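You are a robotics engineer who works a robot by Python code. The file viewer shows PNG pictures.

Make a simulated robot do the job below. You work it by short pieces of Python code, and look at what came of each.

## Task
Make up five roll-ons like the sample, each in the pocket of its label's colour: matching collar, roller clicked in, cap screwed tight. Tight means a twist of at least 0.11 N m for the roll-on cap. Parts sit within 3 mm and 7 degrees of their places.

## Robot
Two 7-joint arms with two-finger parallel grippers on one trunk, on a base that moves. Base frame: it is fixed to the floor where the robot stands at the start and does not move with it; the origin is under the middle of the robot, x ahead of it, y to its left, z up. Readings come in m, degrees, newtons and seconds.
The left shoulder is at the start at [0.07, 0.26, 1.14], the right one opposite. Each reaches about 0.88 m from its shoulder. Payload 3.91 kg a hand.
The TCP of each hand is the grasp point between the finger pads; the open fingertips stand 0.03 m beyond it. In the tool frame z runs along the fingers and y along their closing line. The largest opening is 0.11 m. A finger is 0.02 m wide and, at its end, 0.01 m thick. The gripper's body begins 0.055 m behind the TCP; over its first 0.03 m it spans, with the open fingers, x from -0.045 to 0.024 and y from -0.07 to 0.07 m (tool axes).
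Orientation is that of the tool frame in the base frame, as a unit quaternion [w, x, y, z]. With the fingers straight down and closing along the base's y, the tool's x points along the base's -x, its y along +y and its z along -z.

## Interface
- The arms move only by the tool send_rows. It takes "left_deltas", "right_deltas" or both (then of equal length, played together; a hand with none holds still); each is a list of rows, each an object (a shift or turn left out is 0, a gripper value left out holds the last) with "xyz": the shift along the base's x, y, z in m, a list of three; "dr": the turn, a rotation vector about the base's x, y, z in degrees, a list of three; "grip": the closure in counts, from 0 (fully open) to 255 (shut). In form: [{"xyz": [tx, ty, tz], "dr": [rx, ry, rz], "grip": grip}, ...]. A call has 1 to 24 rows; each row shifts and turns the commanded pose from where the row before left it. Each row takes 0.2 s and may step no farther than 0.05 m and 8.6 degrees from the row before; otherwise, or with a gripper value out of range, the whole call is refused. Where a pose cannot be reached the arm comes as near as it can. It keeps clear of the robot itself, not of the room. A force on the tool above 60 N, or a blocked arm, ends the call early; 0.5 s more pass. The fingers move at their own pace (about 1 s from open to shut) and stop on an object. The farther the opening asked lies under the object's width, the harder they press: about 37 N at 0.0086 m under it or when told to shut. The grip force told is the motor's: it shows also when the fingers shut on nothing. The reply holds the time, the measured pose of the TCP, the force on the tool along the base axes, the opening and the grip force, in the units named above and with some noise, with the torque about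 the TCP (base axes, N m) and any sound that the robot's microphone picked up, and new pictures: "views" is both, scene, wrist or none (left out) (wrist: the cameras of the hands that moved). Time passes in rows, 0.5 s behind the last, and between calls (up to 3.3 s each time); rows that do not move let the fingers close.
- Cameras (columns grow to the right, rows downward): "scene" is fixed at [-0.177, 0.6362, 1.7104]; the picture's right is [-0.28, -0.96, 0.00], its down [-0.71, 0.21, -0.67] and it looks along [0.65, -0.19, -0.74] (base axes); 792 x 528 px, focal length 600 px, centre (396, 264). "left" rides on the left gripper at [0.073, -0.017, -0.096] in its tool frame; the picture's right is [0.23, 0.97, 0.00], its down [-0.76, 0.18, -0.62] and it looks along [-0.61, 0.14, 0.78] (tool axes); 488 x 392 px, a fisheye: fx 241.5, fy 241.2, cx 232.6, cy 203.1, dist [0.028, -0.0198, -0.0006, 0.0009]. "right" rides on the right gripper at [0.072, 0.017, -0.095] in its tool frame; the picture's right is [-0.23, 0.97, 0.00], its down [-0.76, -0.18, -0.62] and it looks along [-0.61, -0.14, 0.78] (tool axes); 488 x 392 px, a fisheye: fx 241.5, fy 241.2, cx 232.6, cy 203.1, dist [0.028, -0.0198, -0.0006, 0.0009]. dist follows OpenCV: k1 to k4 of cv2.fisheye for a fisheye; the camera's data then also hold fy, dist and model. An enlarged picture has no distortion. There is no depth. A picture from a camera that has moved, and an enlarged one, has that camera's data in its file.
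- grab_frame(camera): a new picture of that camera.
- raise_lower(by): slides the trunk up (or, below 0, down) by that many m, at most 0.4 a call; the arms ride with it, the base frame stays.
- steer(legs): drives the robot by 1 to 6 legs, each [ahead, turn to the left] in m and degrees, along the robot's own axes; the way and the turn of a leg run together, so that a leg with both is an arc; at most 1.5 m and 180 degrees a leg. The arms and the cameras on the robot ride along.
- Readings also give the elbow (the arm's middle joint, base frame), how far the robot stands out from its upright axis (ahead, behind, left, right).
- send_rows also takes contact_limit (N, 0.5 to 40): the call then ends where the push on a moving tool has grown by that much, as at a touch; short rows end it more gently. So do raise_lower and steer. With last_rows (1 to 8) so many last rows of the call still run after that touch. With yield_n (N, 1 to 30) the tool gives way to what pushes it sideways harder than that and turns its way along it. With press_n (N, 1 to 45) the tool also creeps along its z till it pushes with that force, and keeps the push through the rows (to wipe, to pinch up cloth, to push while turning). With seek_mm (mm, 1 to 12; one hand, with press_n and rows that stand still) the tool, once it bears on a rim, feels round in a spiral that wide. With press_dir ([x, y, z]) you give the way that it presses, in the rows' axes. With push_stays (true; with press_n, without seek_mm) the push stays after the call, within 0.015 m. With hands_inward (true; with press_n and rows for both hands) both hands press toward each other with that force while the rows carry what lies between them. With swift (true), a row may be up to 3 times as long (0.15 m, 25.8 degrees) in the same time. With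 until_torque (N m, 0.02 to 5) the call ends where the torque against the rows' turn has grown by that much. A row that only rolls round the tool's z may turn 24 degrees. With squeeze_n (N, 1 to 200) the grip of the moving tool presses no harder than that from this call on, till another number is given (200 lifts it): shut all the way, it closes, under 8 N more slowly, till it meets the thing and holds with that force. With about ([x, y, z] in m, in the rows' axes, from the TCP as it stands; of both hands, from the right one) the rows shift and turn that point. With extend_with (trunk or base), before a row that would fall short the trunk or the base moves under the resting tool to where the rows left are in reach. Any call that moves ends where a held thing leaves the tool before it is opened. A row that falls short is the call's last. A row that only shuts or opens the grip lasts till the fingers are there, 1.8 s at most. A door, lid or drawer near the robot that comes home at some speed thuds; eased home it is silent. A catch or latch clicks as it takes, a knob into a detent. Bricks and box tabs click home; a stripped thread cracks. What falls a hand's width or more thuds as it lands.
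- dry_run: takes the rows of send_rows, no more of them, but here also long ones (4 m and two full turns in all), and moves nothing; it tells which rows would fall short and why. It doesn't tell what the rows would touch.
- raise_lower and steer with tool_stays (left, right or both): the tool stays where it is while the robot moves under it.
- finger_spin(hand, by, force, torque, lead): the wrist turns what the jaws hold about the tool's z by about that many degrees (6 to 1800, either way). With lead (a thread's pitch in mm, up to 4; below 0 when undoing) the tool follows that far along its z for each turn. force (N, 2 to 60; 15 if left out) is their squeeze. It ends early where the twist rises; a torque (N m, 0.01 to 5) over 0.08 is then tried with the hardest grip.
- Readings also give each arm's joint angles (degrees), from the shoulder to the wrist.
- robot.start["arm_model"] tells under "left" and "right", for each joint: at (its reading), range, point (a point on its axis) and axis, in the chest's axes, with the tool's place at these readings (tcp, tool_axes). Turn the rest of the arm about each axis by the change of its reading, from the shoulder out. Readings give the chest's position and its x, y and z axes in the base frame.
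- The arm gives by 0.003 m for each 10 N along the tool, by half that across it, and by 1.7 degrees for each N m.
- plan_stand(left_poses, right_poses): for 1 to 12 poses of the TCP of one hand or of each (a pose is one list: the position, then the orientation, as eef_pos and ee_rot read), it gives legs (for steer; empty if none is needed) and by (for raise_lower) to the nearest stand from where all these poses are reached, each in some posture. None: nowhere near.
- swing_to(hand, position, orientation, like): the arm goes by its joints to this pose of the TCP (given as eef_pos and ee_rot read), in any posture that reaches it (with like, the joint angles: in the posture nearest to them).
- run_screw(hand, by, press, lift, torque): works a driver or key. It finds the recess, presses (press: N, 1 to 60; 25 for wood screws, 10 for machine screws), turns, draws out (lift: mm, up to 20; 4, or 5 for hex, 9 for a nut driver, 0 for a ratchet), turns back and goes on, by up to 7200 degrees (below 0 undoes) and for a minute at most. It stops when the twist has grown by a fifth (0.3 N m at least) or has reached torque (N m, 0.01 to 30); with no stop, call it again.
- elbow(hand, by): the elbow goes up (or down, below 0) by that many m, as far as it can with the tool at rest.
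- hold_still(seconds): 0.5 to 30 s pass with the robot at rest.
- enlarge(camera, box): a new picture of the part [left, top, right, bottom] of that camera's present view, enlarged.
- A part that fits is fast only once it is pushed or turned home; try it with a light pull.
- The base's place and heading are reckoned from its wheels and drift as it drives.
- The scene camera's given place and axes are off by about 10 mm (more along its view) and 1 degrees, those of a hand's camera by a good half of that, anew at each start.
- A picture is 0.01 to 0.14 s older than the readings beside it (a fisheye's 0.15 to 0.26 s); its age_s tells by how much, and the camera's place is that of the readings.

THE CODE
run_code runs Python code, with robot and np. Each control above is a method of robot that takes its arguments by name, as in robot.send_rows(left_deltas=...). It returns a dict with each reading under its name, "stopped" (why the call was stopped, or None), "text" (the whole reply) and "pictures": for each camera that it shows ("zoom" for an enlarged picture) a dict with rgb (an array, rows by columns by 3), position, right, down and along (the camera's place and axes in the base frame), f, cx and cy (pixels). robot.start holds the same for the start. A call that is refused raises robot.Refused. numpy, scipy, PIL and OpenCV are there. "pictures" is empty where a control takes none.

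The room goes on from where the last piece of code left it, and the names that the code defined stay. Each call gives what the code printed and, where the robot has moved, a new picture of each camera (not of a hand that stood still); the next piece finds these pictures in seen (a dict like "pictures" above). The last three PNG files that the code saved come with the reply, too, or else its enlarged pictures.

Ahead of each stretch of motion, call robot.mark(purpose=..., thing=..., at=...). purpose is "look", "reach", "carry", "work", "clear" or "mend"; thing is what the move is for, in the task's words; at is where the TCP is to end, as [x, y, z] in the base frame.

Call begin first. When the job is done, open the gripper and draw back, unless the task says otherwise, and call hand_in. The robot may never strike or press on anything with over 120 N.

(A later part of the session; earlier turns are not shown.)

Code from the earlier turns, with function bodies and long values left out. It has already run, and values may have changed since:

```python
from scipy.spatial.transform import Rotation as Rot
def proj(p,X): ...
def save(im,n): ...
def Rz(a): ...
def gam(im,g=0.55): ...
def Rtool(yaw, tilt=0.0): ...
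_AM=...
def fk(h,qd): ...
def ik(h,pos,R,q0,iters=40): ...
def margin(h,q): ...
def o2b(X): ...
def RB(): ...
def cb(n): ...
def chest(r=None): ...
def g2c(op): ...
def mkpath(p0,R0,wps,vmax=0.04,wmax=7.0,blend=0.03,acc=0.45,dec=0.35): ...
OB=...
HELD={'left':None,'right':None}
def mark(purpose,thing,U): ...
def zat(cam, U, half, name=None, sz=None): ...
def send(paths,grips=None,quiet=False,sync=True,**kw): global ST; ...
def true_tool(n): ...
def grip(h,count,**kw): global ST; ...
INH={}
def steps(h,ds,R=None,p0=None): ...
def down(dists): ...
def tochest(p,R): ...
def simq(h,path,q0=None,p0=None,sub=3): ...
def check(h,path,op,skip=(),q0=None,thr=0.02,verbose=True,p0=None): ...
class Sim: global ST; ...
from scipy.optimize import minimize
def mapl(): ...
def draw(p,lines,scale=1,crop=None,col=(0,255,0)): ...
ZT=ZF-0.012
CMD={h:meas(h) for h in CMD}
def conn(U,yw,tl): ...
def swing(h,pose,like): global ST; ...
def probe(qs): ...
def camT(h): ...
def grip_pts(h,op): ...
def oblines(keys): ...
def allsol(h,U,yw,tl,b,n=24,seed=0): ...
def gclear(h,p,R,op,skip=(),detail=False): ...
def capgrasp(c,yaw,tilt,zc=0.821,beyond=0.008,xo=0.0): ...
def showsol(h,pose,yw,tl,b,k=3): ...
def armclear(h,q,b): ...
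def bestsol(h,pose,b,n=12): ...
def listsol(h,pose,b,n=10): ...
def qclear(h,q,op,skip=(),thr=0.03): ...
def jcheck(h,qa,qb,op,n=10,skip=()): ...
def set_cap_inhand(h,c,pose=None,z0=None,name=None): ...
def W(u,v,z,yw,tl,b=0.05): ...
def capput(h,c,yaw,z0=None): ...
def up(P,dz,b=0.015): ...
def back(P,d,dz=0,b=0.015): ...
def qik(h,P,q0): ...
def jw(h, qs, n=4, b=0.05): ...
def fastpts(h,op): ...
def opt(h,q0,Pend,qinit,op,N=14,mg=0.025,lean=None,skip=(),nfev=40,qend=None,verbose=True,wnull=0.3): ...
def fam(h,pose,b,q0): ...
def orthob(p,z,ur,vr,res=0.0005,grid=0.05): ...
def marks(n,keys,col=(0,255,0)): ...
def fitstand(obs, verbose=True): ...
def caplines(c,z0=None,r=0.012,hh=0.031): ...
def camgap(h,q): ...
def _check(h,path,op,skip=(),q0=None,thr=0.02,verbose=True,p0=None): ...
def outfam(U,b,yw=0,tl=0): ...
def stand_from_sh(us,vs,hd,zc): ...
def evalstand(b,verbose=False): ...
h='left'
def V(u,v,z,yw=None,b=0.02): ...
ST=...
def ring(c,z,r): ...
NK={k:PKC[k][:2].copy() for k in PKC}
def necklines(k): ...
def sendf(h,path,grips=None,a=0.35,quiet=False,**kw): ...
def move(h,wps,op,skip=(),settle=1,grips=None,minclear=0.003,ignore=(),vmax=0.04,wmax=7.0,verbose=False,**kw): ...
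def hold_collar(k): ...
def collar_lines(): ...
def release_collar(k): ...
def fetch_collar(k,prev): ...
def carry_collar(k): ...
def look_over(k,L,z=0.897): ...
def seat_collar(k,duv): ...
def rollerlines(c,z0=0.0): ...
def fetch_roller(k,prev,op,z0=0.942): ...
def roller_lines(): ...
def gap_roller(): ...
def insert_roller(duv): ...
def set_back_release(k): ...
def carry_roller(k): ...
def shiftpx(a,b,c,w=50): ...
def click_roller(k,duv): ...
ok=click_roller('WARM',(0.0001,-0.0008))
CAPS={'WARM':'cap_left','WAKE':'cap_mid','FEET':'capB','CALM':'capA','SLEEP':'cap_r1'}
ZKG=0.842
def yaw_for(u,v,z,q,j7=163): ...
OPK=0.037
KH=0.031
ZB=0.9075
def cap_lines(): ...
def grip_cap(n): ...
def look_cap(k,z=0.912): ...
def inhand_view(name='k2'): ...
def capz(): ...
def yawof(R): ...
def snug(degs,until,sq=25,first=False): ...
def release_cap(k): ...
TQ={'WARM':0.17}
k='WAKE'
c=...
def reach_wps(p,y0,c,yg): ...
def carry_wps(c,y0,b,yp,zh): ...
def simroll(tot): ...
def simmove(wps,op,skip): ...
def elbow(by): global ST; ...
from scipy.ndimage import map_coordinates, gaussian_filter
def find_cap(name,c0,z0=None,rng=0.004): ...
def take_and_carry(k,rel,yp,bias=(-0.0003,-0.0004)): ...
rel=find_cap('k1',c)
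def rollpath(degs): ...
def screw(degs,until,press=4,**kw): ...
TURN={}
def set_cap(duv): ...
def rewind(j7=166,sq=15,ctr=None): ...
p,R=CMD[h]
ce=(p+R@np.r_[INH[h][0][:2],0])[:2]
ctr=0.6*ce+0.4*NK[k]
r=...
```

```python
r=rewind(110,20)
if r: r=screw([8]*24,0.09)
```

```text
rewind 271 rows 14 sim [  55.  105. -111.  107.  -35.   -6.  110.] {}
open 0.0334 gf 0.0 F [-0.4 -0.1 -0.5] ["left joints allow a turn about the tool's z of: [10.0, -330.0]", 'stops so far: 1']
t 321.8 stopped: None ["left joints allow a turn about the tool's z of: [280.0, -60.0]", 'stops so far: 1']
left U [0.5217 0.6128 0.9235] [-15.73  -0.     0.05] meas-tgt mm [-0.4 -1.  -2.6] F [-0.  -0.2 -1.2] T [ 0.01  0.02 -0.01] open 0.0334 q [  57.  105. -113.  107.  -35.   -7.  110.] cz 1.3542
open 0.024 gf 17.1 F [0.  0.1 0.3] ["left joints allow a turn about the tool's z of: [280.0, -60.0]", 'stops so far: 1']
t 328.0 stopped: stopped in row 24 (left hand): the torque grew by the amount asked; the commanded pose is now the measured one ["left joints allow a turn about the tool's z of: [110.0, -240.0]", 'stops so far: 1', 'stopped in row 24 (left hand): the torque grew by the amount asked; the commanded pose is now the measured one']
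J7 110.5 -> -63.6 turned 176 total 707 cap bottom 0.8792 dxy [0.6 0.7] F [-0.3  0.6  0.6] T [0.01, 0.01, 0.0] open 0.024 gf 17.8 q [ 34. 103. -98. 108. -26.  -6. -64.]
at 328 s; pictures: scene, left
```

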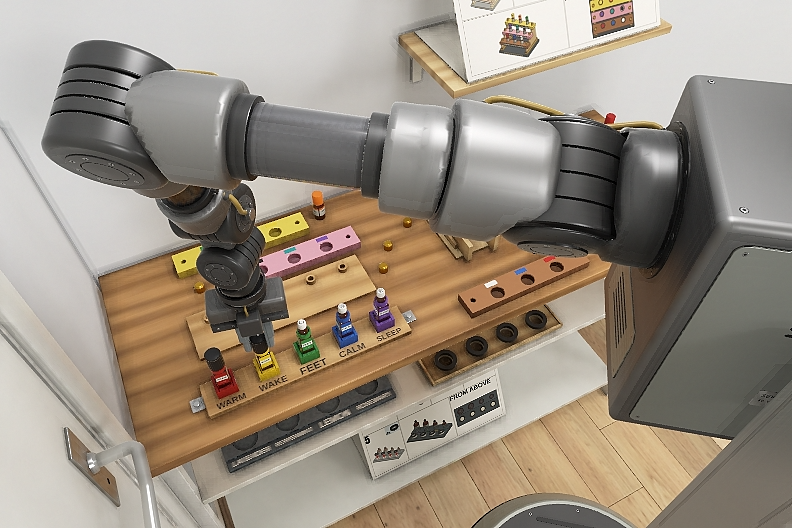

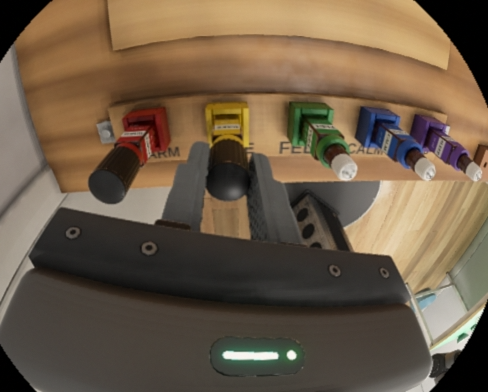

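```python
r=snug([0,1.5,1.5,1.5,1.5,1.5,0,0,0],0.22,sq=25,first=True)
print([l for l in r['text'].split('\n') if 'torque' in l or 'force' in l])
```

```text
t 330.7 stopped: None ["left joints allow a turn about the tool's z of: [100.0, -240.0]", 'stops so far: 1']
J7 -63.6 -> -70.6 yaw 167.79 -> 160.64 cap bottom 0.8792 F [ 0.6 -0.6  1. ] T [-0.01, 0.0, 0.13] open 0.024 gf 22.2
['left_ft_force: [0.7, -0.5, 1.0]', 'left_mean force: [0.18, -0.24, 0.6]', 'left_torque: [-0.01, 0.0, 0.13]', 'left_grip_force: 22.2', 'right_ft_force: [-0.8, 0.7, -0.1]', 'right_mean force: [0.13, 0.02, 0.03]', 'right_torque: [0.03, -0.05, 0.01]', 'right_grip_force: 0.1']
at 331 s; pictures: scene, left
```

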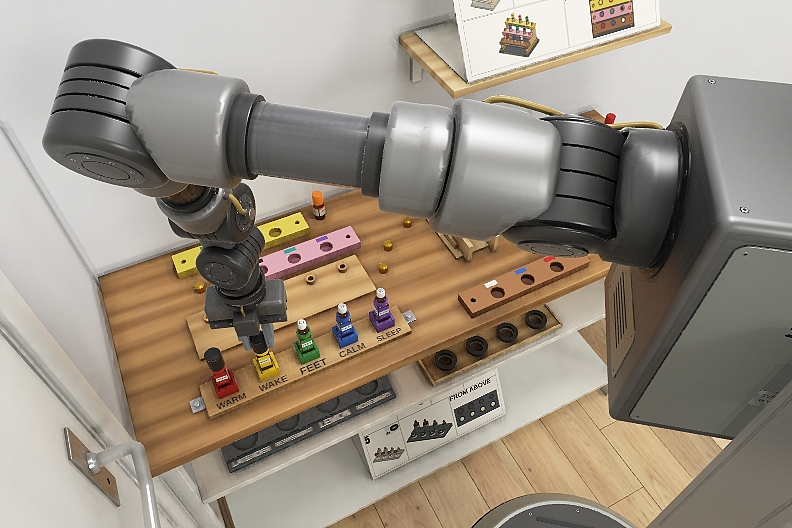

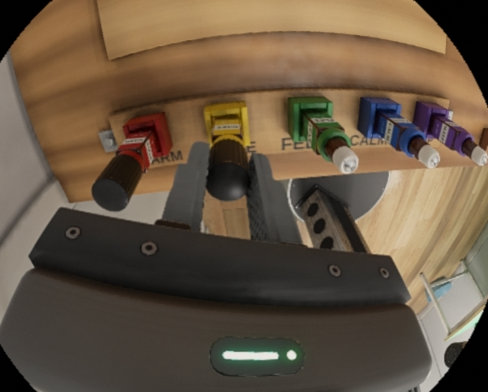

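```python
r=snug([1.5,1.5,1.5,1.5,0,0,0],0.15,sq=25)
print([l for l in r['text'].split('\n') if 'left_torque' in l or 'sound' in l])
```

```text
t 332.6 stopped: None ["left joints allow a turn about the tool's z of: [90.0, -250.0]", 'stops so far: 1']
J7 -70.6 -> -76.2 yaw 160.29 -> 155.03 cap bottom 0.8792 F [ 1.2 -0.  -0.1] T [0.03, 0.03, 0.19] open 0.024 gf 21.6
['left_torque: [0.03, 0.03, 0.19]']
at 333 s; pictures: scene, left
```

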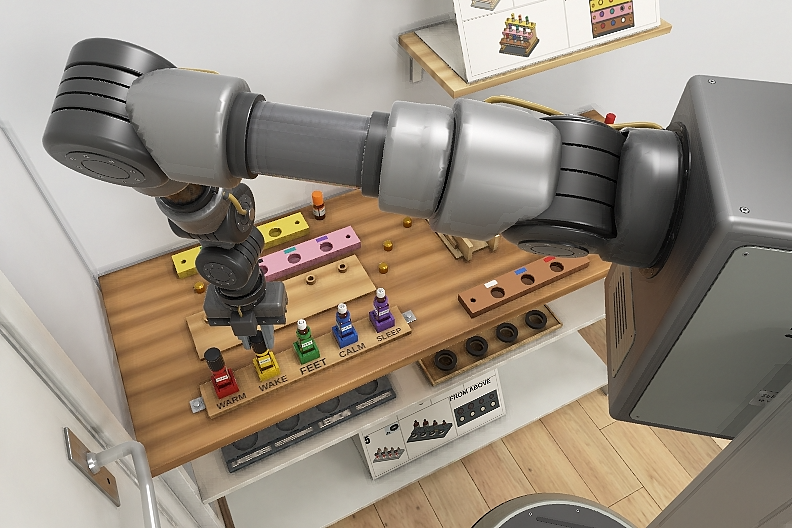

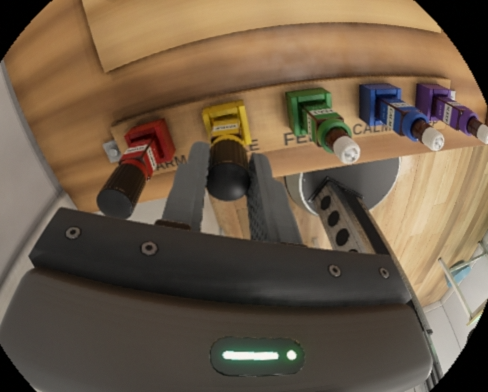

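```python
TQ['WAKE']=0.19; TURN['WAKE']+=13
print(CMD[h][0],yawof(CMD[h][1]),ST['left_joint angles'],OPK,ZKG,ZT,KH)
c=OB['capB'][1].copy()
for yg in (180,200,220,240):
    with Sim() as S:
        HELD[h]=None
        p=CMD[h][0].copy(); y0=yawof(CMD[h][1]); print('yg',yg)
        simmove(reach_wps(p,y0,c,yg),OPK,('neckWAKE','capB','ringWAKE','inWAKE'))
        for yp in (yg,yg+60,yg+110):
            with Sim() as S2:
                b=NK['FEET']; simmove(carry_wps(c,yg,b,yp,0.9525),0.024,('neckFEET','capB'))
print(CMD[h][0],HELD)
```

```text
[0.5218 0.613  0.9211] 154.29 [32.6, 102.9, -96.8, 107.5, -25.9, -4.9, -76.2] 0.037 0.842 0.8000347442316436 0.031
yg 180
   rows 18 end [ 61.  24. -88.  74. -72. -23.  -6.] min margin 1 [ 56.  58. -74. 110. -83. -21. -13.] {}
   rows 15 end [ 52. 103. -98. 118. -45. -12. -42.] min margin 1 [ 67.  40. -86. 102. -83. -19.   8.] {}
   rows 15 end [ 51. 103. -97. 118. -45. -12.  18.] min margin 1 [ 65.  34. -84.  94. -83. -21.  13.] {}
   rows 16 end [ 50. 103. -97. 118. -45. -12.  68.] min margin 1 [ 67.  40. -86. 102. -83. -19.  30.] {}
yg 200
   rows 18 end [ 61.  24. -87.  74. -72. -23.  14.] min margin 1 [ 61.  52. -80. 109. -83. -21.   8.] {'finger/brown': 0.013, 'finger/capA': 0.0185}
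   rows 15 end [ 52. 103. -98. 118. -45. -12. -22.] min margin 1 [ 65.  34. -84.  94. -83. -21.  25.] {'finger/brown': 0.0152}
   rows 15 end [ 51. 103. -97. 118. -45. -12.  38.] min margin 1 [ 65.  34. -84.  94. -83. -21.  33.] {'finger/brown': 0.0152}
   rows 16 end [ 50. 103. -97. 118. -45. -12.  88.] min margin 1 [ 67.  40. -86. 102. -83. -19.  50.] {'finger/brown': 0.0151}
yg 220
   rows 18 end [ 60.  24. -87.  74. -73. -23.  34.] min margin 1 [ 61.  52. -80. 109. -83. -21.  22.] {'finger/brown': 0.0063, 'finger/capA': 0.0165}
   rows 15 end [ 52. 103. -98. 118. -45. -12.  -2.] min margin 1 [ 65.  34. -84.  94. -83. -21.  45.] {'finger/brown': 0.0105}
   rows 15 end [ 51. 103. -97. 118. -45. -12.  58.] min margin 1 [ 67.  40. -86. 102. -83. -19.  60.] {'finger/brown': 0.0105}
   rows 16 end [ 50. 103. -97. 118. -45. -12. 108.] min margin 1 [ 67.  40. -86. 102. -83. -19.  70.] {'finger/brown': 0.0104}
yg 240
   rows 18 end [ 60.  24. -87.  74. -73. -23.  54.] min margin 1 [ 61.  52. -80. 109. -83. -21.  36.] {'finger/brown': 0.0027, 'finger/capA': 0.0169, 'finger/nut3': 0.0196}
   rows 15 end [ 52. 103. -98. 118. -45. -12.  18.] min margin 1 [ 65.  34. -84.  94. -83. -21.  65.] {'finger/brown': 0.0084}
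   rows 15 end [ 51. 103. -97. 118. -45. -12.  78.] min margin 1 [ 67.  40. -86. 102. -83. -19.  80.] {'finger/brown': 0.0084}
   rows 16 end [ 50. 103. -97. 118. -45. -12. 128.] min margin 1 [ 67.  40. -86. 102. -83. -19.  90.] {'finger/brown': 0.0084}
[0.5218 0.613  0.9211] {'left': array([[-0.004 ,  0.0113,  0.0419],
       [ 0.0006,  0.012 ,  0.0419],
       [ 0.0051,  0.0109,  0.0419],
       [ 0.0089,  0.0082,  0.0419],
       [ 0.0113,  0.0041,  0.0419],
       [ 0.012 , -0.0005,  0.0419],
       [ 0.0109, -0.005 ,  0.0419],
       [ 0.0081, -0.0088,  0.0419],
       [ 0.0041, -0.0112,  0.0419],
       [-0.0005, -0.0119,  0.0419],
       [-0.005 , -0.0108,  0.0419],
       [-0.0088, -0.008 ,  0.0419],
       [-0.0112, -0.004 ,  0.0419],
       [-0.0119,  0.0006,  0.0419],
       [-0.0108,  0.0051,  0.0419],
       [-0.008 ,  0.0089,  0.0419],
       [-0.004 ,  0.0113,  0.0419],
       [-0.0041,  0.0113,  0.0269],
       [ 0.0006,  0.012 ,  0.0269],
       [ 0.0051,  0.0109,  0.0269],
       [ 0.0089,  0.0081,  0.0269],
       [ 0.0113,  0.0041,  0.0269],
       [ 0.012 , -0.0005,  0.0269],
       [ 0.0109, -0.005 ,  0.0269],
       [ 0.0081, -0.0088,  0.0269],
       [ 0.0041, -0.0112,  0.0269],
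       [-0.0005, -0.012 ,  0.0269],
       [-0.0051, -0.0108,  0.0269],
       [-0.0088, -0.0081,  0.0269],
       [-0.0112, -0.0041,  0.0269],
       [-0.012 ,  0.0006,  0.0269],
       [-0.0108,  0.0051,  0.0269],
       [-0.0081,  0.0089,  0.0269],
       [-0.0041,  0.0113,  0.0269],
       [-0.0041,  0.0113,  0.0109],
       [ 0.0005,  0.012 ,  0.0109],
       [ 0.0051,  0.0109,  0.0109],
       [ 0.0089,  0.0081,  0.0109],
       [ 0.0113,  0.0041,  0.0109],
       [ 0.012 , -0.0005,  0.0109],
       [ 0.0109, -0.0051,  0.0109],
       [ 0.0081, -0.0088,  0.0109],
       [ 0.0041, -0.0113,  0.0109],
       [-0.0005, -0.012 ,  0.0109],
       [-0.0051, -0.0109,  0.0109],
       [-0.0088, -0.0081,  0.0109],
       [-0.0113, -0.0041,  0.0109],
       [-0.012 ,  0.0005,  0.0109],
       [-0.0109,  0.0051,  0.0109],
       [-0.0081,  0.0089,  0.0109],
       [-0.0041,  0.0113,  0.0109]]), 'right': None}
at 333 s; pictures: none, as the robot has not moved
```

```python
print(_AM[h][5])
def tiltw(wps,ts):
    # ts: per waypoint lean (deg) of the fingers toward (+u,+v)
    out=[]
    for w,t in zip(wps,ts):
        rv=np.radians([t[1],-t[0],0]); out.append((w[0],Rot.from_rotvec(rv).as_matrix()@w[1],w[2]))
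    return out
def simp(wps,vmax=0.045,wmax=8):
    path=mkpath(*CMD[h],wps,vmax=vmax,wmax=wmax); Q=simq(h,path); return path,Q,min(margin(h,x) for x in Q)
p=CMD[h][0].copy(); y0=yawof(CMD[h][1]); yg=190; W0=reach_wps(p,y0,c,yg)
print(tiltw([V(0,0,0,0)],[(10,0)])[0][1][:,2], tiltw([V(0,0,0,0)],[(0,10)])[0][1][:,2])
path,Q,mg=simp(W0); print(np.c_[np.array([x[0] for x in path]).round(3),Q.round(0)])
for t in [(10,0),(20,0),(0,-10),(0,-20),(0,10),(10,-10),(15,-15),(10,10)]:
    t=np.array(t,float); path,Q,mg=simp(tiltw(W0,[t*s for s in (0,0.3,1,1,0.2,0,0)])); print(t,len(path),'mg %.0f'%mg,Q[-1].round(0),Q[:,4].min().round())
```

```text
[[ -66.  170.]
 [ -10.  147.]
 [-147.  147.]
 [   2.  144.]
 [ -84.   84.]
 [-115.  115.]
 [-172.  172.]]
[ 0.1736  0.     -0.9848] [ 0.      0.1736 -0.9848]
[[  0.522   0.613   0.94   33.    106.    -95.    109.    -29.     -4.    -76.   ]
 [  0.53    0.606   0.968  34.    108.    -90.    112.    -34.     -3.    -74.   ]
 [  0.562   0.578   0.966  35.    104.    -83.    109.    -42.     -3.    -68.   ]
 [  0.577   0.542   0.962  37.    100.    -79.    110.    -48.     -5.    -61.   ]
 [  0.579   0.5     0.957  38.     95.    -75.    112.    -54.     -9.    -53.   ]
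 [  0.58    0.457   0.953  40.     90.    -72.    114.    -60.    -13.    -45.   ]
 [  0.581   0.415   0.948  43.     84.    -70.    115.    -67.    -15.    -37.   ]
 [  0.583   0.372   0.943  45.     77.    -69.    114.    -72.    -18.    -29.   ]
 [  0.583   0.329   0.939  48.     70.    -69.    113.    -77.    -19.    -22.   ]
 [  0.581   0.287   0.936  51.     64.    -69.    112.    -82.    -21.    -14.   ]
 [  0.575   0.245   0.935  56.     58.    -74.    110.    -83.    -21.     -6.   ]
 [  0.567   0.203   0.935  61.     52.    -80.    109.    -83.    -21.      1.   ]
 [  0.559   0.161   0.934  65.     45.    -83.    105.    -83.    -20.      7.   ]
 [  0.553   0.12    0.925  65.     39.    -84.    100.    -83.    -21.     11.   ]
 [  0.548   0.081   0.909  65.     33.    -85.     93.    -82.    -21.     13.   ]
 [  0.549   0.048   0.884  64.     27.    -86.     83.    -79.    -22.     10.   ]
 [  0.551   0.04    0.857  62.     25.    -87.     77.    -75.    -22.      6.   ]
 [  0.551   0.04    0.842  61.     24.    -88.     74.    -72.    -23.      4.   ]]
[10.  0.] 18 mg 1 [ 62.  24. -91.  75. -71. -21.   5.] -83.0
[20.  0.] 18 mg 1 [ 65.  24. -98.  76. -67. -17.   8.] -83.0
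[  0. -10.] 18 mg 1 [ 57.  24. -80.  73. -76. -27.   1.] -83.0
[  0. -20.] 18 mg 5 [ 59.  24. -84.  74. -74. -25.   3.] -79.0
[ 0. 10.] 18 mg 1 [ 66.  24. -99.  76. -66. -16.   9.] -83.0
[ 10. -10.] 18 mg 1 [ 57.  24. -81.  73. -76. -27.   1.] -83.0
[ 15. -15.] 18 mg 4 [ 59.  24. -83.  74. -75. -25.   2.] -80.0
[10. 10.] 18 mg 1 [  68.   24. -103.   77.  -64.  -15.   10.] -83.0
at 333 s; pictures: none, as the robot has not moved
```

```python
def nullfam(q0,P,n=14,step=10):
    pos,R=tochest(*P); out=[np.array(q0,float)]; lim=_AM[h][5]
    for sg in (1,-1):
        qq=np.array(q0,float); prev=None
        for i in range(n):
            p_,Rc,pts,axs=fk(h,qq); J=np.vstack([np.cross(axs,p_-pts).T,0.3*axs.T]); nn=np.linalg.svd(J)[2][-1]
            if prev is None: nn=nn*sg*np.sign(-nn[2])
            elif nn@prev<0: nn=-nn
            prev=nn; qn=qq+nn*step
            if ((qn<lim[:,0]+1)|(qn>lim[:,1]-1)).any(): break
            qq,e,pts=ik(h,pos,R,qn)
            out.append(qq) if sg==1 else out.insert(0,qq)
    return out
def elb(q):
    cc,Rc=chest(); return cc+Rc@fk(h,q)[2][3]
q0=qik(h,CMD[h],np.array(ST['left_joint angles'])); print(q0.round(0),elb(q0).round(3),o2b(ST['left_elbow']).round(3))
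for q in nullfam(q0,CMD[h],n=12,step=12)[8:]:
    with Sim() as S:
        ST['left_joint angles']=q.tolist(); HELD[h]=None
        path,Q,mg=simp(W0); _,w=check(h,path,OPK,('neckWAKE','capB','ringWAKE','inWAKE'),verbose=False)
        print(q.round(0),elb(q).round(3),'mg %.0f'%mg,'J5min',Q[:,4].min().round(),'end',Q[-1].round(0),elb(Q[-1]).round(3),{a[0]+'/'+a[1]:float(v[0]) for a,v in sorted(w.items(),key=lambda a:a[1][0])[:3] if a[1]!='table'})
```

```text
[ 33. 103. -97. 107. -26.  -5. -77.] [0.437 0.671 1.399] [0.439 0.674 1.4  ]
[ 14. 103. -84. 108. -20.  -4. -75.] [0.455 0.656 1.408] mg 1 J5min -83.0 end [ 61.  24. -88.  74. -72. -23.   4.] [0.556 0.263 1.18 ] {'finger/brown': 0.0172}
[ 23. 103. -90. 107. -23.  -4. -76.] [0.446 0.664 1.404] mg 1 J5min -83.0 end [ 61.  24. -88.  74. -72. -23.   4.] [0.556 0.263 1.18 ] {'finger/brown': 0.0172}
[ 33. 103. -97. 107. -26.  -5. -77.] [0.437 0.671 1.399] mg 1 J5min -83.0 end [ 61.  24. -88.  74. -72. -23.   4.] [0.556 0.263 1.18 ] {'finger/brown': 0.0172}
[  42.  103. -103.  107.  -29.   -5.  -78.] [0.428 0.677 1.393] mg 1 J5min -83.0 end [ 61.  24. -88.  74. -72. -23.   4.] [0.556 0.263 1.18 ] {'finger/brown': 0.0172}
[  52.  104. -109.  107.  -33.   -6.  -80.] [0.418 0.684 1.386] mg 3 J5min -81.0 end [ 62.  24. -90.  75. -71. -21.   5.] [0.558 0.261 1.186] {'finger/brown': 0.0172}
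[  61.  105. -115.  107.  -37.   -6.  -81.] [0.407 0.69  1.377] mg 7 J5min -77.0 end [ 65.  24. -97.  76. -68. -18.   8.] [0.563 0.255 1.2  ] {'finger/brown': 0.0172}
[  71.  106. -121.  106.  -41.   -7.  -82.] [0.395 0.697 1.366] mg 12 J5min -72.0 end [  68.   23. -103.   77.  -64.  -15.   10.] [0.567 0.248 1.213] {'finger/brown': 0.0172}
[  80.  108. -125.  106.  -46.   -8.  -84.] [0.382 0.703 1.353] mg 17 J5min -67.0 end [  71.   23. -109.   78.  -60.  -12.   13.] [0.57  0.241 1.227] {'finger/brown': 0.0172}
[  89.  111. -129.  106.  -51.  -10.  -86.] [0.368 0.708 1.336] mg 21 J5min -63.0 end [  74.   22. -115.   79.  -57.   -9.   16.] [0.572 0.232 1.24 ] {'finger/brown': 0.0172}
[  98.  113. -132.  105.  -58.  -12.  -88.] [0.353 0.712 1.315] mg 16 J5min -67.0 end [  76.   20. -121.   79.  -53.   -7.   19.] [0.573 0.223 1.252] {'finger/brown': 0.0172}
[ 107.  117. -133.  104.  -64.  -14.  -90.] [0.338 0.714 1.291] mg 6 J5min -73.0 end [  79.   19. -127.   80.  -49.   -4.   21.] [0.572 0.213 1.265] {'finger/brown': 0.0172}
[ 115.  120. -133.  103.  -72.  -17.  -93.] [0.324 0.712 1.264] mg 1 J5min -80.0 end [  80.   18. -129.   81.  -47.   -3.   23.] [0.571 0.208 1.27 ] {'finger/brown': 0.0172}
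[ 122.  124. -132.  102.  -79.  -20.  -95.] [0.313 0.706 1.235] mg 1 J5min -83.0 end [  80.   18. -129.   81.  -47.   -3.   23.] [0.571 0.208 1.27 ] {'finger/brown': 0.0172}
at 333 s; pictures: none, as the robot has not moved
```

```python
release_cap('WAKE')
k='FEET'; n=CAPS[k]; c=OB[n][1].copy(); yg=190
mark('reach','cap for FEET',np.r_[c,ZKG])
elbow(-0.055)
p=CMD[h][0].copy(); y0=yawof(CMD[h][1]); W0=reach_wps(p,y0,c,yg)
path,Q,mg=simp(W0[:-1]); print(mg,Q[-1].round(0))
if mg>10:
    r=move(h,W0[:-1],OPK,skip=('neckWAKE','ringWAKE','inWAKE',n),settle=3,vmax=0.045,wmax=8,verbose=True)
    if r and not r['stopped']:
        zat('left',np.r_[c,0.818],40,'k1'); rel=find_cap('k1',c)
```

```text
open 0.0372 gf 0.1 F [-0.4  0.3  0.9] ["left joints allow a turn about the tool's z of: [90.0, -250.0]", 'stops so far: 1']
elbow [  86.  110. -128.  106.  -49.   -9.  -85.] [0.373 0.709 1.342] None [-0.1  1.8 -0.4]
19.639609274971775 [  76.   23. -112.   83.  -61.  -10.   18.]
left rows 17 ik err 0.0003 joint margin 20 13 [  81.   35. -112.  101.  -64.  -12.   18.] end q [  76.   23. -112.   83.  -61.  -10.   18.] max dq [ 2.  7.  7.  8.  7.  2. 10.] elbow [0.58  0.241 1.255] 
  near: {}
rows 17 margin 20 near {}
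t 339.5 stopped: None ["left joints allow a turn about the tool's z of: [200.0, -160.0]", 'stops so far: 1']
left U [0.551  0.0394 0.8731] [-169.96   -0.02   -0.06] meas-tgt mm [-0.1 -0.5  0.3] F [-0.   0.4  0.9] T [-0.    0.05  0.01] open 0.0372 q [  75.   23. -111.   82.  -62.  -10.   18.] cz 1.3548
cap at [0.5516 0.039 ] rel. to hand mm [ 0.68 -0.13] score 86
at 340 s; pictures: scene, left, o3.png
```

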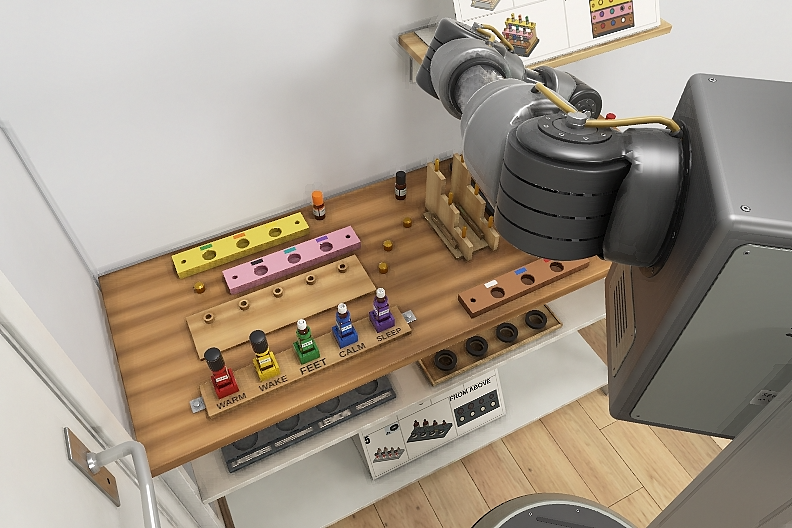

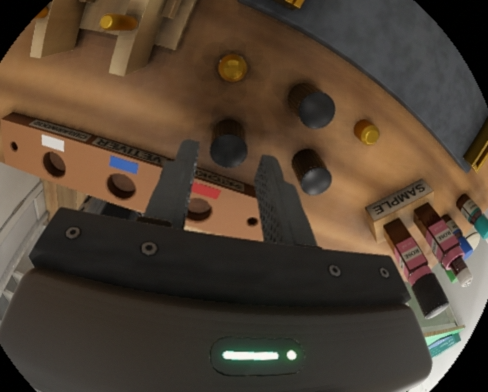

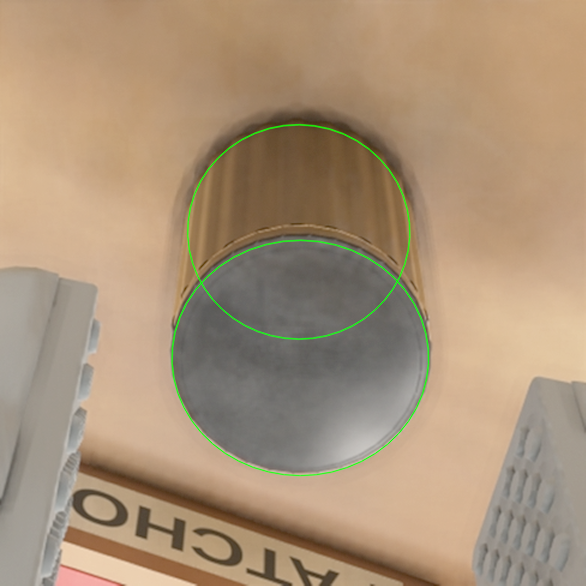

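```python
print(k,n,c,rel,CMD[h][0],yawof(CMD[h][1]),ST['t'],ST['left_joint angles'],HELD[h] is None)
for yp in (290,310,325):
    with Sim() as S:
        simmove([V(c[0],c[1],ZKG,190)],OPK,(n,))
        simmove(carry_wps(c,190,NK[k],yp,0.9525),0.024,('neckFEET','capB'))
```

```text
FEET capB [0.551  0.0396] [ 0.0007 -0.0001] [0.551  0.0394 0.8731] -169.96 339.5 [75.3, 23.2, -111.2, 82.5, -61.7, -10.0, 17.5] True
   rows 2 end [  72.   22. -112.   78.  -58.  -10.   14.] min margin 24 [  74.   23. -112.   80.  -60.  -10.   16.] {'finger/brown': 0.0173}
   rows 16 end [  76.  104. -115.  118.  -54.  -14.   67.] min margin 14 [  80.   44. -107.  108.  -70.  -14.   47.] {'finger/brown': 0.0182}
   rows 2 end [  72.   22. -112.   78.  -58.  -10.   14.] min margin 24 [  74.   23. -112.   80.  -60.  -10.   16.] {'finger/brown': 0.0173}
   rows 17 end [  75.  104. -114.  118.  -53.  -14.   87.] min margin 14 [  80.   44. -106.  108.  -70.  -14.   52.] {'finger/brown': 0.0182}
   rows 2 end [  72.   22. -112.   78.  -58.  -10.   14.] min margin 24 [  74.   23. -112.   80.  -60.  -10.   16.] {'finger/brown': 0.0173}
   rows 19 end [  74.  104. -113.  118.  -53.  -14.  102.] min margin 13 [  79.   47. -105.  110.  -71.  -15.   60.] {'finger/brown': 0.0182}
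at 340 s; pictures: none, as the robot has not moved
```

```python
ok=take_and_carry(k,rel,315); print(ok)
```

```text
rows 4 margin 23 near {'finger/table': 0.0122, 'finger/brown': 0.0179}
t 340.8 stopped: None ["left joints allow a turn about the tool's z of: [200.0, -170.0]", 'stops so far: 1']
left U [0.5518 0.0391 0.8421] [-169.97   -0.02   -0.06] meas-tgt mm [ 0.3 -0.5  0.2] F [-0.8 -0.5  0.3] T [-0.01 -0.03  0.  ] open 0.0372 q [  72.   22. -112.   77.  -59.  -10.   14.] cz 1.3548
open 0.0242 gf 17.6 F [-0.3  0.2 -0.3] ["left joints allow a turn about the tool's z of: [200.0, -170.0]", 'stops so far: 1']
left rows 60 ik err 0.2074 joint margin 1 20 [ 62.  52. -80. 108. -83. -19. 171.] end q [ 20. 103. -75. 119. -35. -12.  95.] max dq [ 9. 10. 13.  4.  4. 11.  9.] elbow [0.454 0.659 1.41 ] 
  near: {'held/table': (0.008, 0), 'j5/ledge': (0.0166, 21), 'finger/brown': (0.0181, 0), 'finger/table': (0.02, 0)}
  with lag: {'finger/table': (0.0129, 0.0), 'held/table': (0.0009, 0.0)}
Traceback (most recent call last):
  File "code211", line 1, in <module>
    ok=take_and_carry(k,rel,315); print(ok)
  File "code197", line 22, in take_and_carry
    r=move(h,carry_wps(c,yg,b,yp,zh),0.024,skip=('neck'+k,),settle=3,vmax=0.045,wmax=8,verbose=True)
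  File "code166", line 14, in move
    Q=simq(h,path); mgn=min(margin(h,qq) for qq in Q); t=dry(h,path) if len(path)<=24 else dry(h,path[1::2])
                                                                                           ~~~^^^^^^^^^^^^^^
  File "code74", line 4, in dry
    return robot.dry_run(**{h+'_deltas':rows})['text']
           ~~~~~~~~~~~~~^^^^^^^^^^^^^^^^^^^^^^
Refused: the rows must be a list of 1 to 24 entries
at 342 s; pictures: scene, left
```

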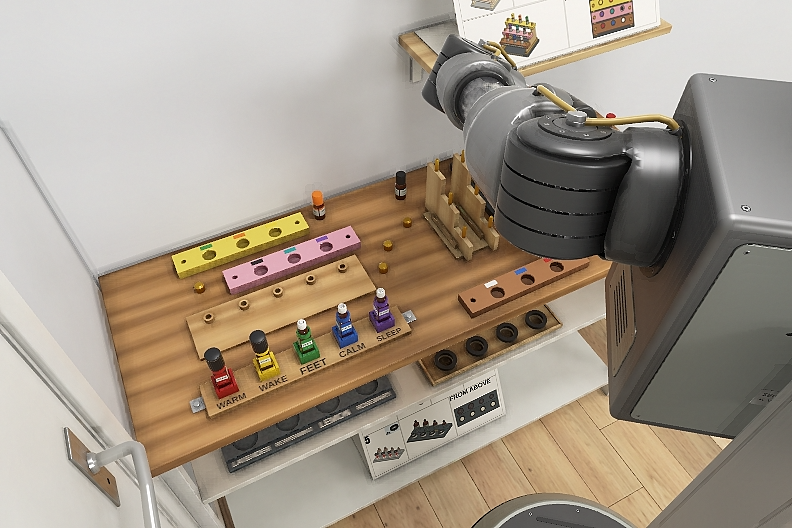

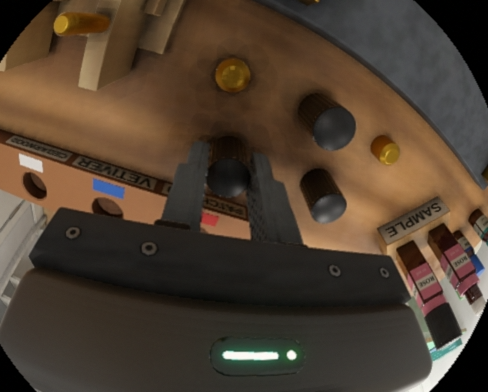

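```python
def carry_cap(k,yp,bias=(-0.0003,-0.0004)):
    c=CMD[h][0][:2].copy(); yg=yawof(CMD[h][1]); yp=yg+(yp-yg+180)%360-180
    zh=ZB+0.003+INH[h][0][2]; b=NK[k]+bias; mark('carry','cap for '+k,np.r_[b,0.889+INH[h][0][2]])
    r=move(h,carry_wps(c,yg,b,yp,zh),0.024,skip=('neck'+k,),settle=3,vmax=0.045,wmax=8,verbose=True)
    if r and not r['stopped']: save(inhand_view(),'o2.png'); look_cap(k); return True
print(carry_cap(k,-45),INH[h])
```

```text
left rows 18 ik err 0.0002 joint margin 13 5 [  79.   49. -105.  111.  -71.  -15.   58.] end q [  74.  104. -113.  118.  -53.  -14.   92.] max dq [3. 6. 3. 8. 4. 2. 9.] elbow [0.411 0.691 1.361] 
  near: {}
  with lag: {'finger/table': (0.014, 0.0), 'held/table': (0.0019, 0.0)}
rows 18 margin 13 near {'held/table': 0.0019, 'finger/table': 0.014, 'finger/brown': 0.019}
t 346.4 stopped: None ["left joints allow a turn about the tool's z of: [260.0, -80.0]", 'stops so far: 1']
left U [0.5223 0.5407 0.9524] [-45.    -0.12  -0.07] meas-tgt mm [ 0.6 -0.7 -0.4] F [ 0.7 -0.5 -0.4] T [ 0.   -0.04 -0.04] open 0.0242 q [  76.  104. -114.  118.  -54.  -14.   92.] cz 1.3541
px per mm tool x,y [[3.3, -12.8], [14.9, 2.8]]
h2 px per mm u,v,z [[6.9, 10.0], [11.0, -6.4], [0.1, 5.9]]
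h3 px per mm u,v,z [[-5.6, -11.3], [-14.5, 5.7], [-1.9, -9.0]]
True (array([0.   , 0.   , 0.042]), 0.0)
at 346 s; pictures: scene, left, o2.png, o1.png
```

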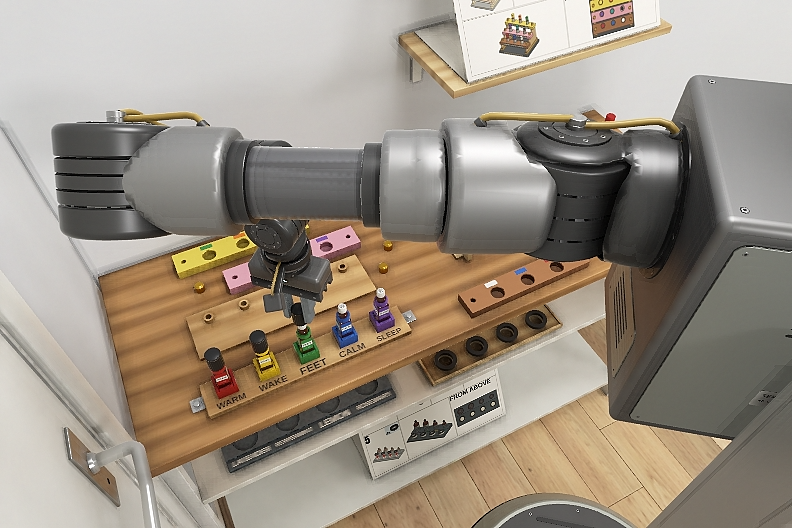

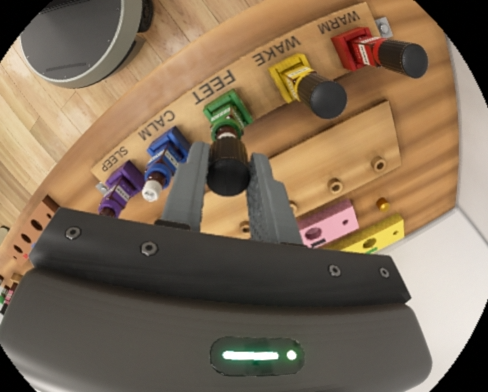

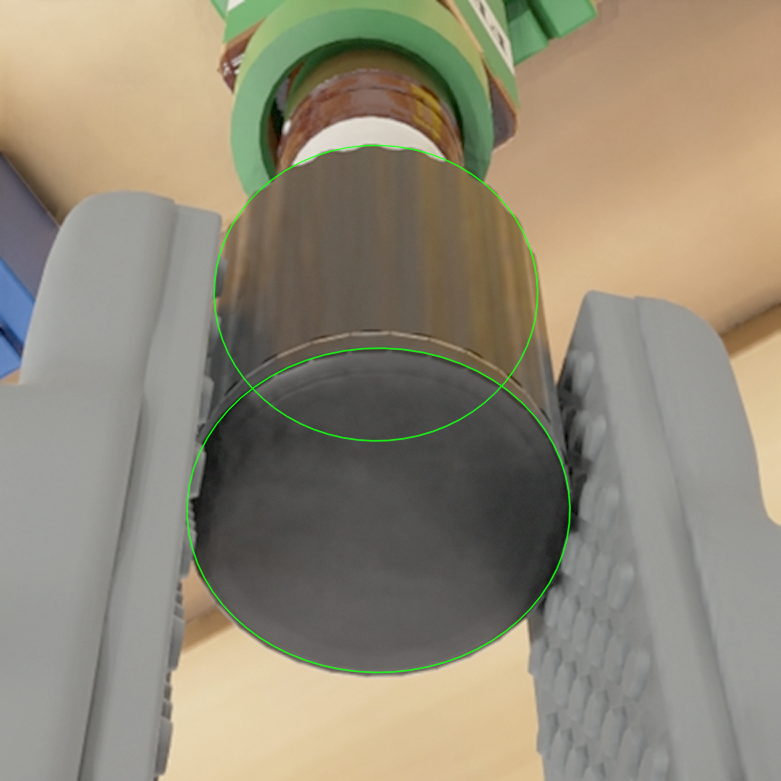

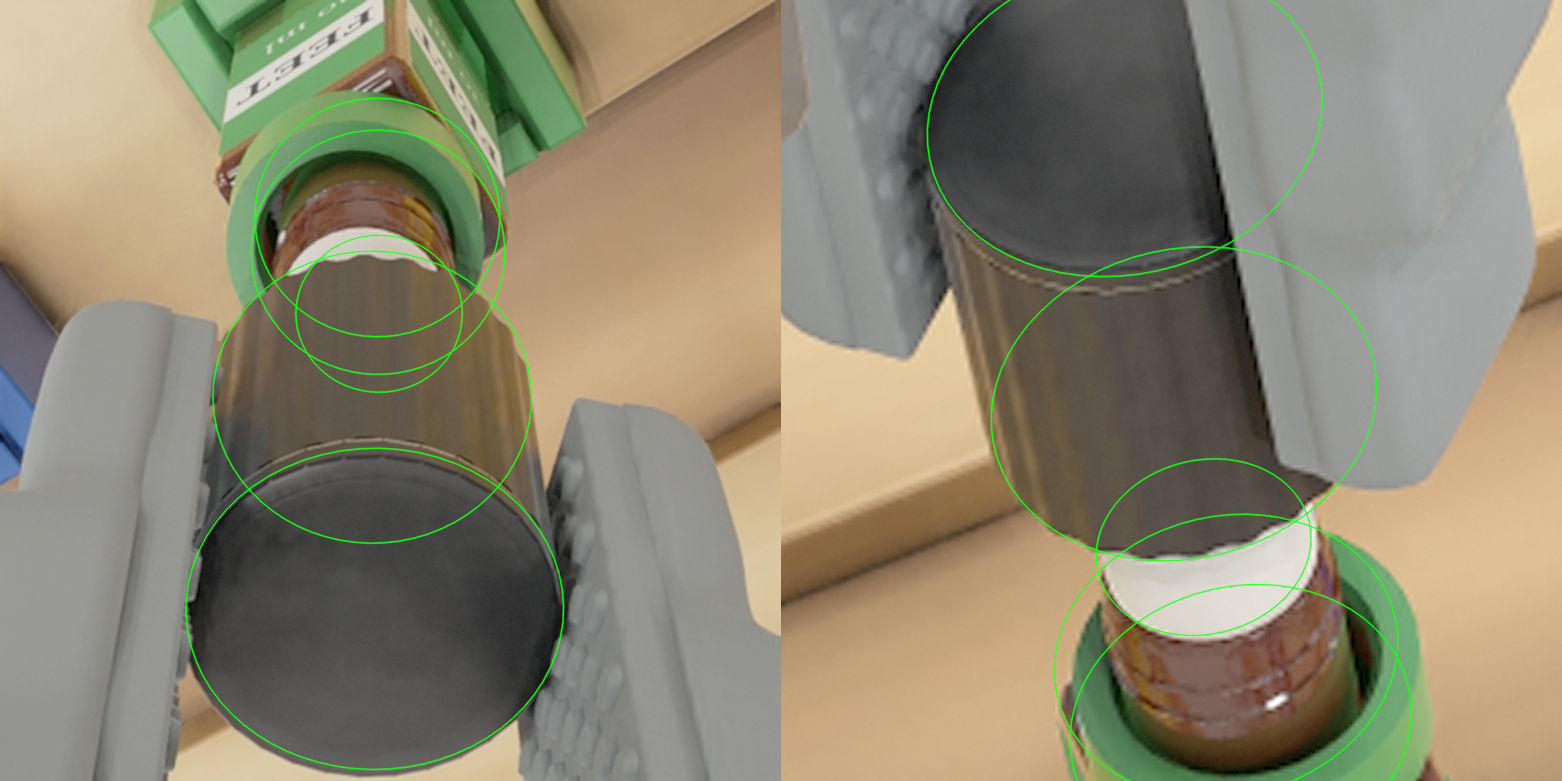

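```python
ok=set_cap((-0.001,0.0)); print(ok); look_cap(k,0.90)
```

```text
t 349.2 stopped: stopped in row 11 (left hand): the force on the tool changed by as much as was asked; the commanded pose now lies on the row's line, as far along as the tool got ["left joints allow a turn about the tool's z of: [260.0, -80.0]", 'stops so far: 1', "stopped in row 11 (left hand): the force on the tool changed by as much as was asked; the commanded pose now lies on the row's line, as far along as the tool got"]
left U [0.5216 0.5405 0.9306] [-45.    -0.21  -0.11] meas-tgt mm [ 0.9 -0.4  5.2] F [-0.2  0.   0. ] T [0.01 0.02 0.  ] open 0.0242 q [  74.  102. -119.  116.  -48.  -14.   91.] cz 1.3537
cap bottom 0.8885
True
h2 px per mm u,v,z [[7.3, 10.4], [11.7, -6.6], [0.1, 6.6]]
h3 px per mm u,v,z [[-5.5, -11.3], [-14.4, 5.7], [-1.8, -8.8]]
at 349 s; pictures: scene, left, o1.png
```

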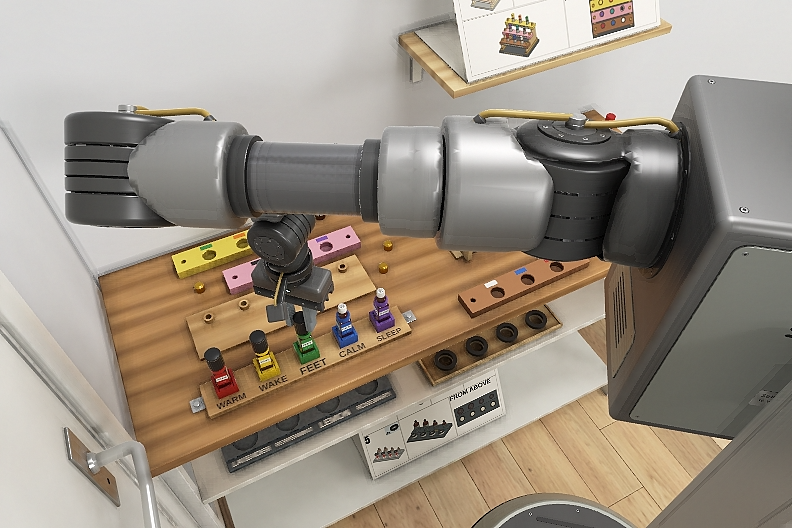

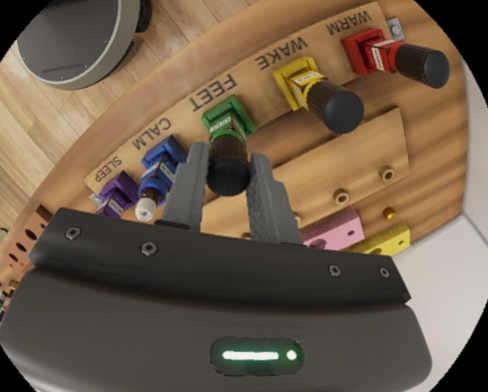

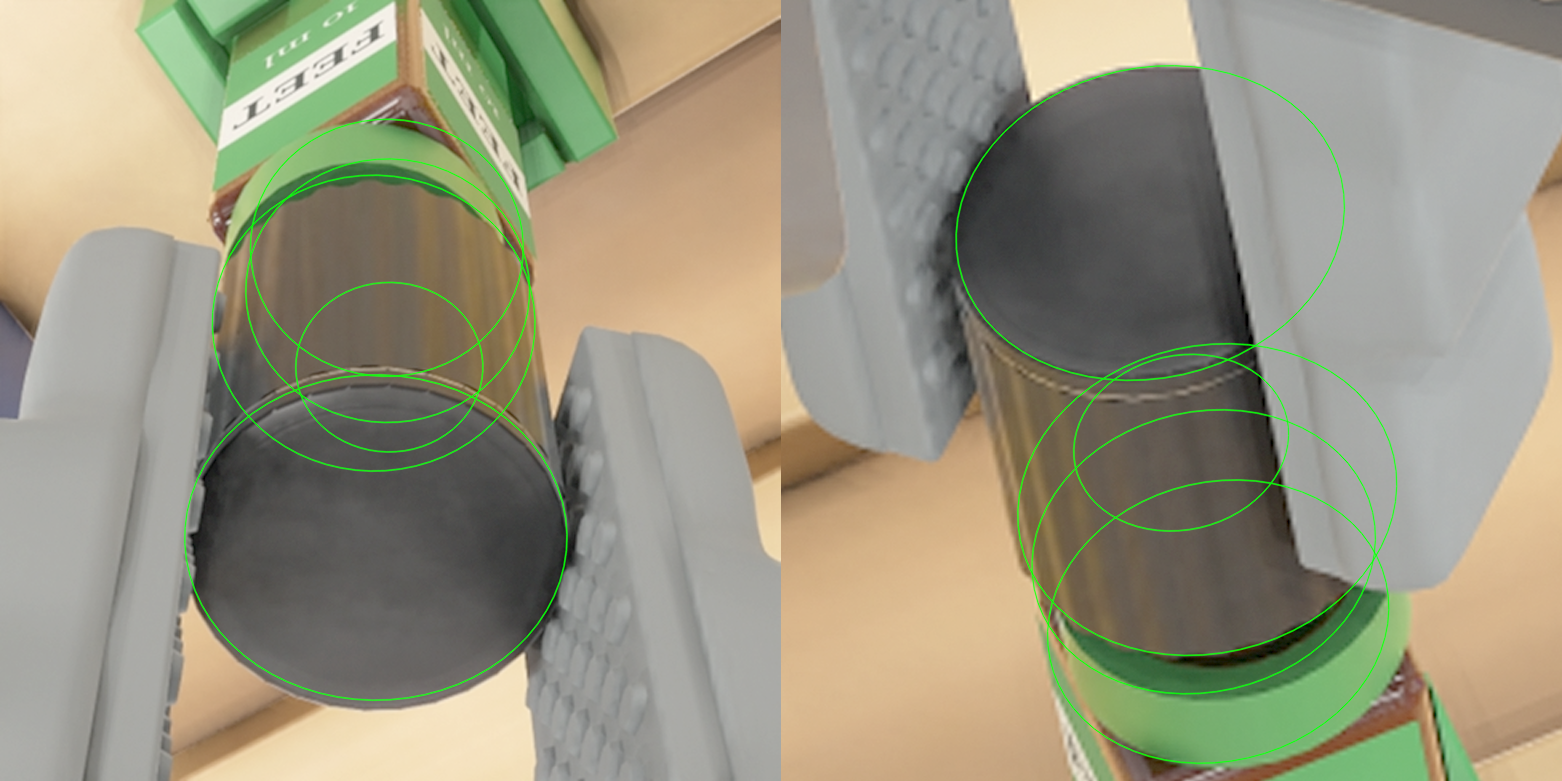

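```python
mark('work','cap on '+k,np.r_[NK[k],0.923])
r=screw([4,8]+[12]*20+[6],0.08,squeeze_n=20)
```

```text
t 354.3 stopped: None ["left joints allow a turn about the tool's z of: [0.0, -340.0]", 'stops so far: 1']
J7 91.0 -> -166.0 turned 258 total 258 cap bottom 0.8852 dxy [-0.2  0.6] F [0.9 0.4 3.6] T [0.05, 0.0, 0.01] open 0.0242 gf 17.6 q [  49.  100. -100.  116.  -40.  -14. -166.]
at 354 s; pictures: scene, left
```

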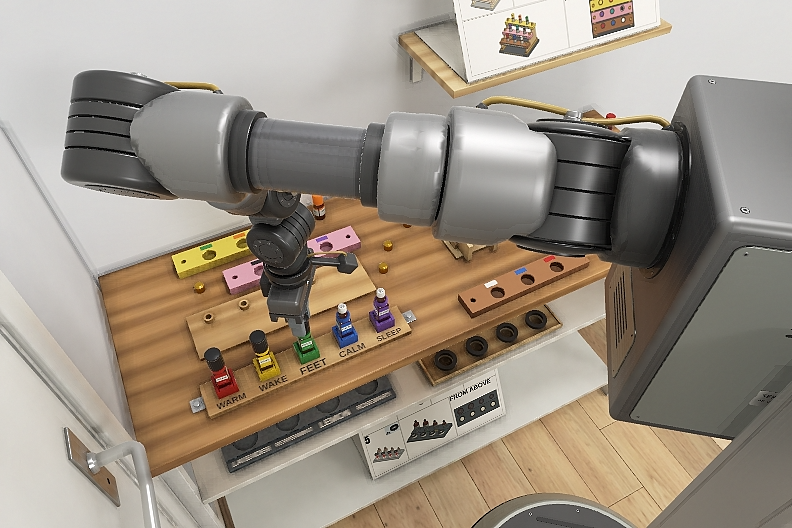

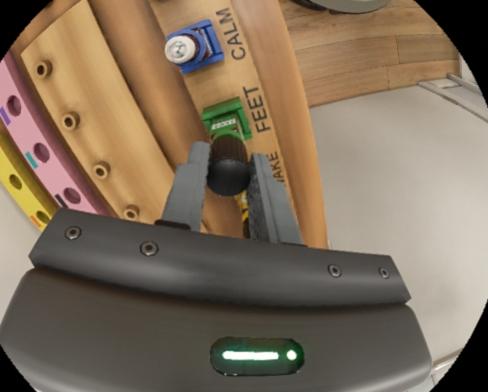

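```python
r=rewind(166,15)
if r: r=screw([8]+[14]*23,0.08)
```

```text
rewind 333 rows 16 sim [  61.  100. -110.  116.  -43.  -14.  166.] {}
open 0.0334 gf 0.1 F [-0.4 -0.9 -0.3] ["left joints allow a turn about the tool's z of: [0.0, -340.0]", 'stops so far: 1']
t 358.6 stopped: None ["left joints allow a turn about the tool's z of: [340.0, 0.0]", 'stops so far: 1']
left U [0.5216 0.5406 0.927 ] [29.44 -0.02 -0.03] meas-tgt mm [ 0.6 -0.1 -1.3] F [-1.1 -0.1  0.5] T [-0.    0.03  0.01] open 0.0334 q [  61.  100. -110.  116.  -43.  -14.  166.] cz 1.3536
open 0.0241 gf 14.1 F [0.8 0.1 1.6] ["left joints allow a turn about the tool's z of: [340.0, 0.0]", 'stops so far: 1']
t 364.9 stopped: None ["left joints allow a turn about the tool's z of: [10.0, -330.0]", 'stops so far: 1']
J7 165.9 -> -162.8 turned 330 total 588 cap bottom 0.8818 dxy [-1.  -0.2] F [ 0.9 -0.6  4.3] T [0.05, 0.0, -0.01] open 0.0241 gf 14.6 q [  34.   99.  -89.  116.  -36.  -14. -163.]
at 365 s; pictures: scene, left
```

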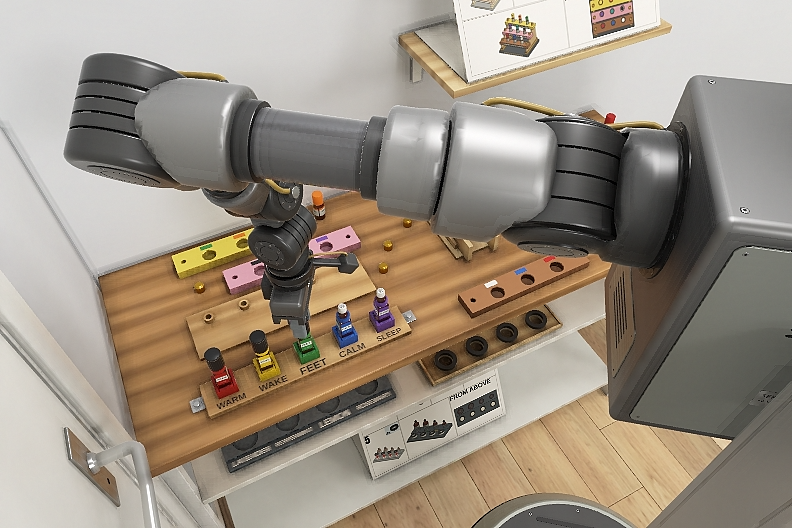

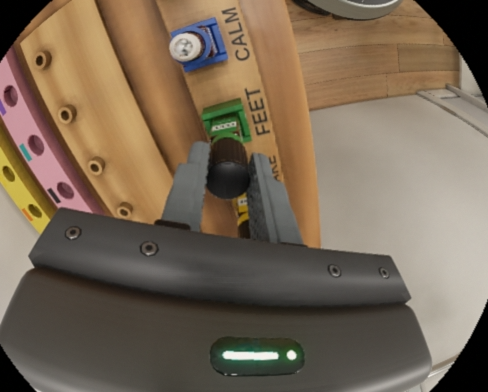

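```python
r=rewind(80,20)
if r: r=screw([8]*24,0.09)
```

```text
rewind 243 rows 13 sim [ 43.  99. -96. 116. -38. -14.  80.] {}
open 0.0333 gf 0.1 F [-1.3 -0.1 -0.4] ["left joints allow a turn about the tool's z of: [10.0, -330.0]", 'stops so far: 1']
t 368.7 stopped: None ["left joints allow a turn about the tool's z of: [250.0, -90.0]", 'stops so far: 1']
left U [0.5214 0.5405 0.9236] [-57.47  -0.05  -0.01] meas-tgt mm [ 0.1 -0.3 -1.6] F [-0.3 -0.2  0.4] T [-0.01  0.01  0.02] open 0.0333 q [ 45.  98. -98. 115. -38. -14.  80.] cz 1.3579
open 0.024 gf 18.2 F [1.2 0.5 0.3] ["left joints allow a turn about the tool's z of: [250.0, -90.0]", 'stops so far: 1']
t 373.5 stopped: stopped in row 17 (left hand): the torque grew by the amount asked; the commanded pose is now the measured one ["left joints allow a turn about the tool's z of: [130.0, -210.0]", 'stops so far: 1', 'stopped in row 17 (left hand): the torque grew by the amount asked; the commanded pose is now the measured one']
J7 80.5 -> -39.8 turned 120 total 708 cap bottom 0.8794 dxy [-0.3  0.2] F [-0.3  0.5  0.8] T [0.01, 0.06, 0.02] open 0.0238 gf 17.5 q [ 36.  98. -91. 115. -36. -14. -40.]
at 374 s; pictures: scene, left
```

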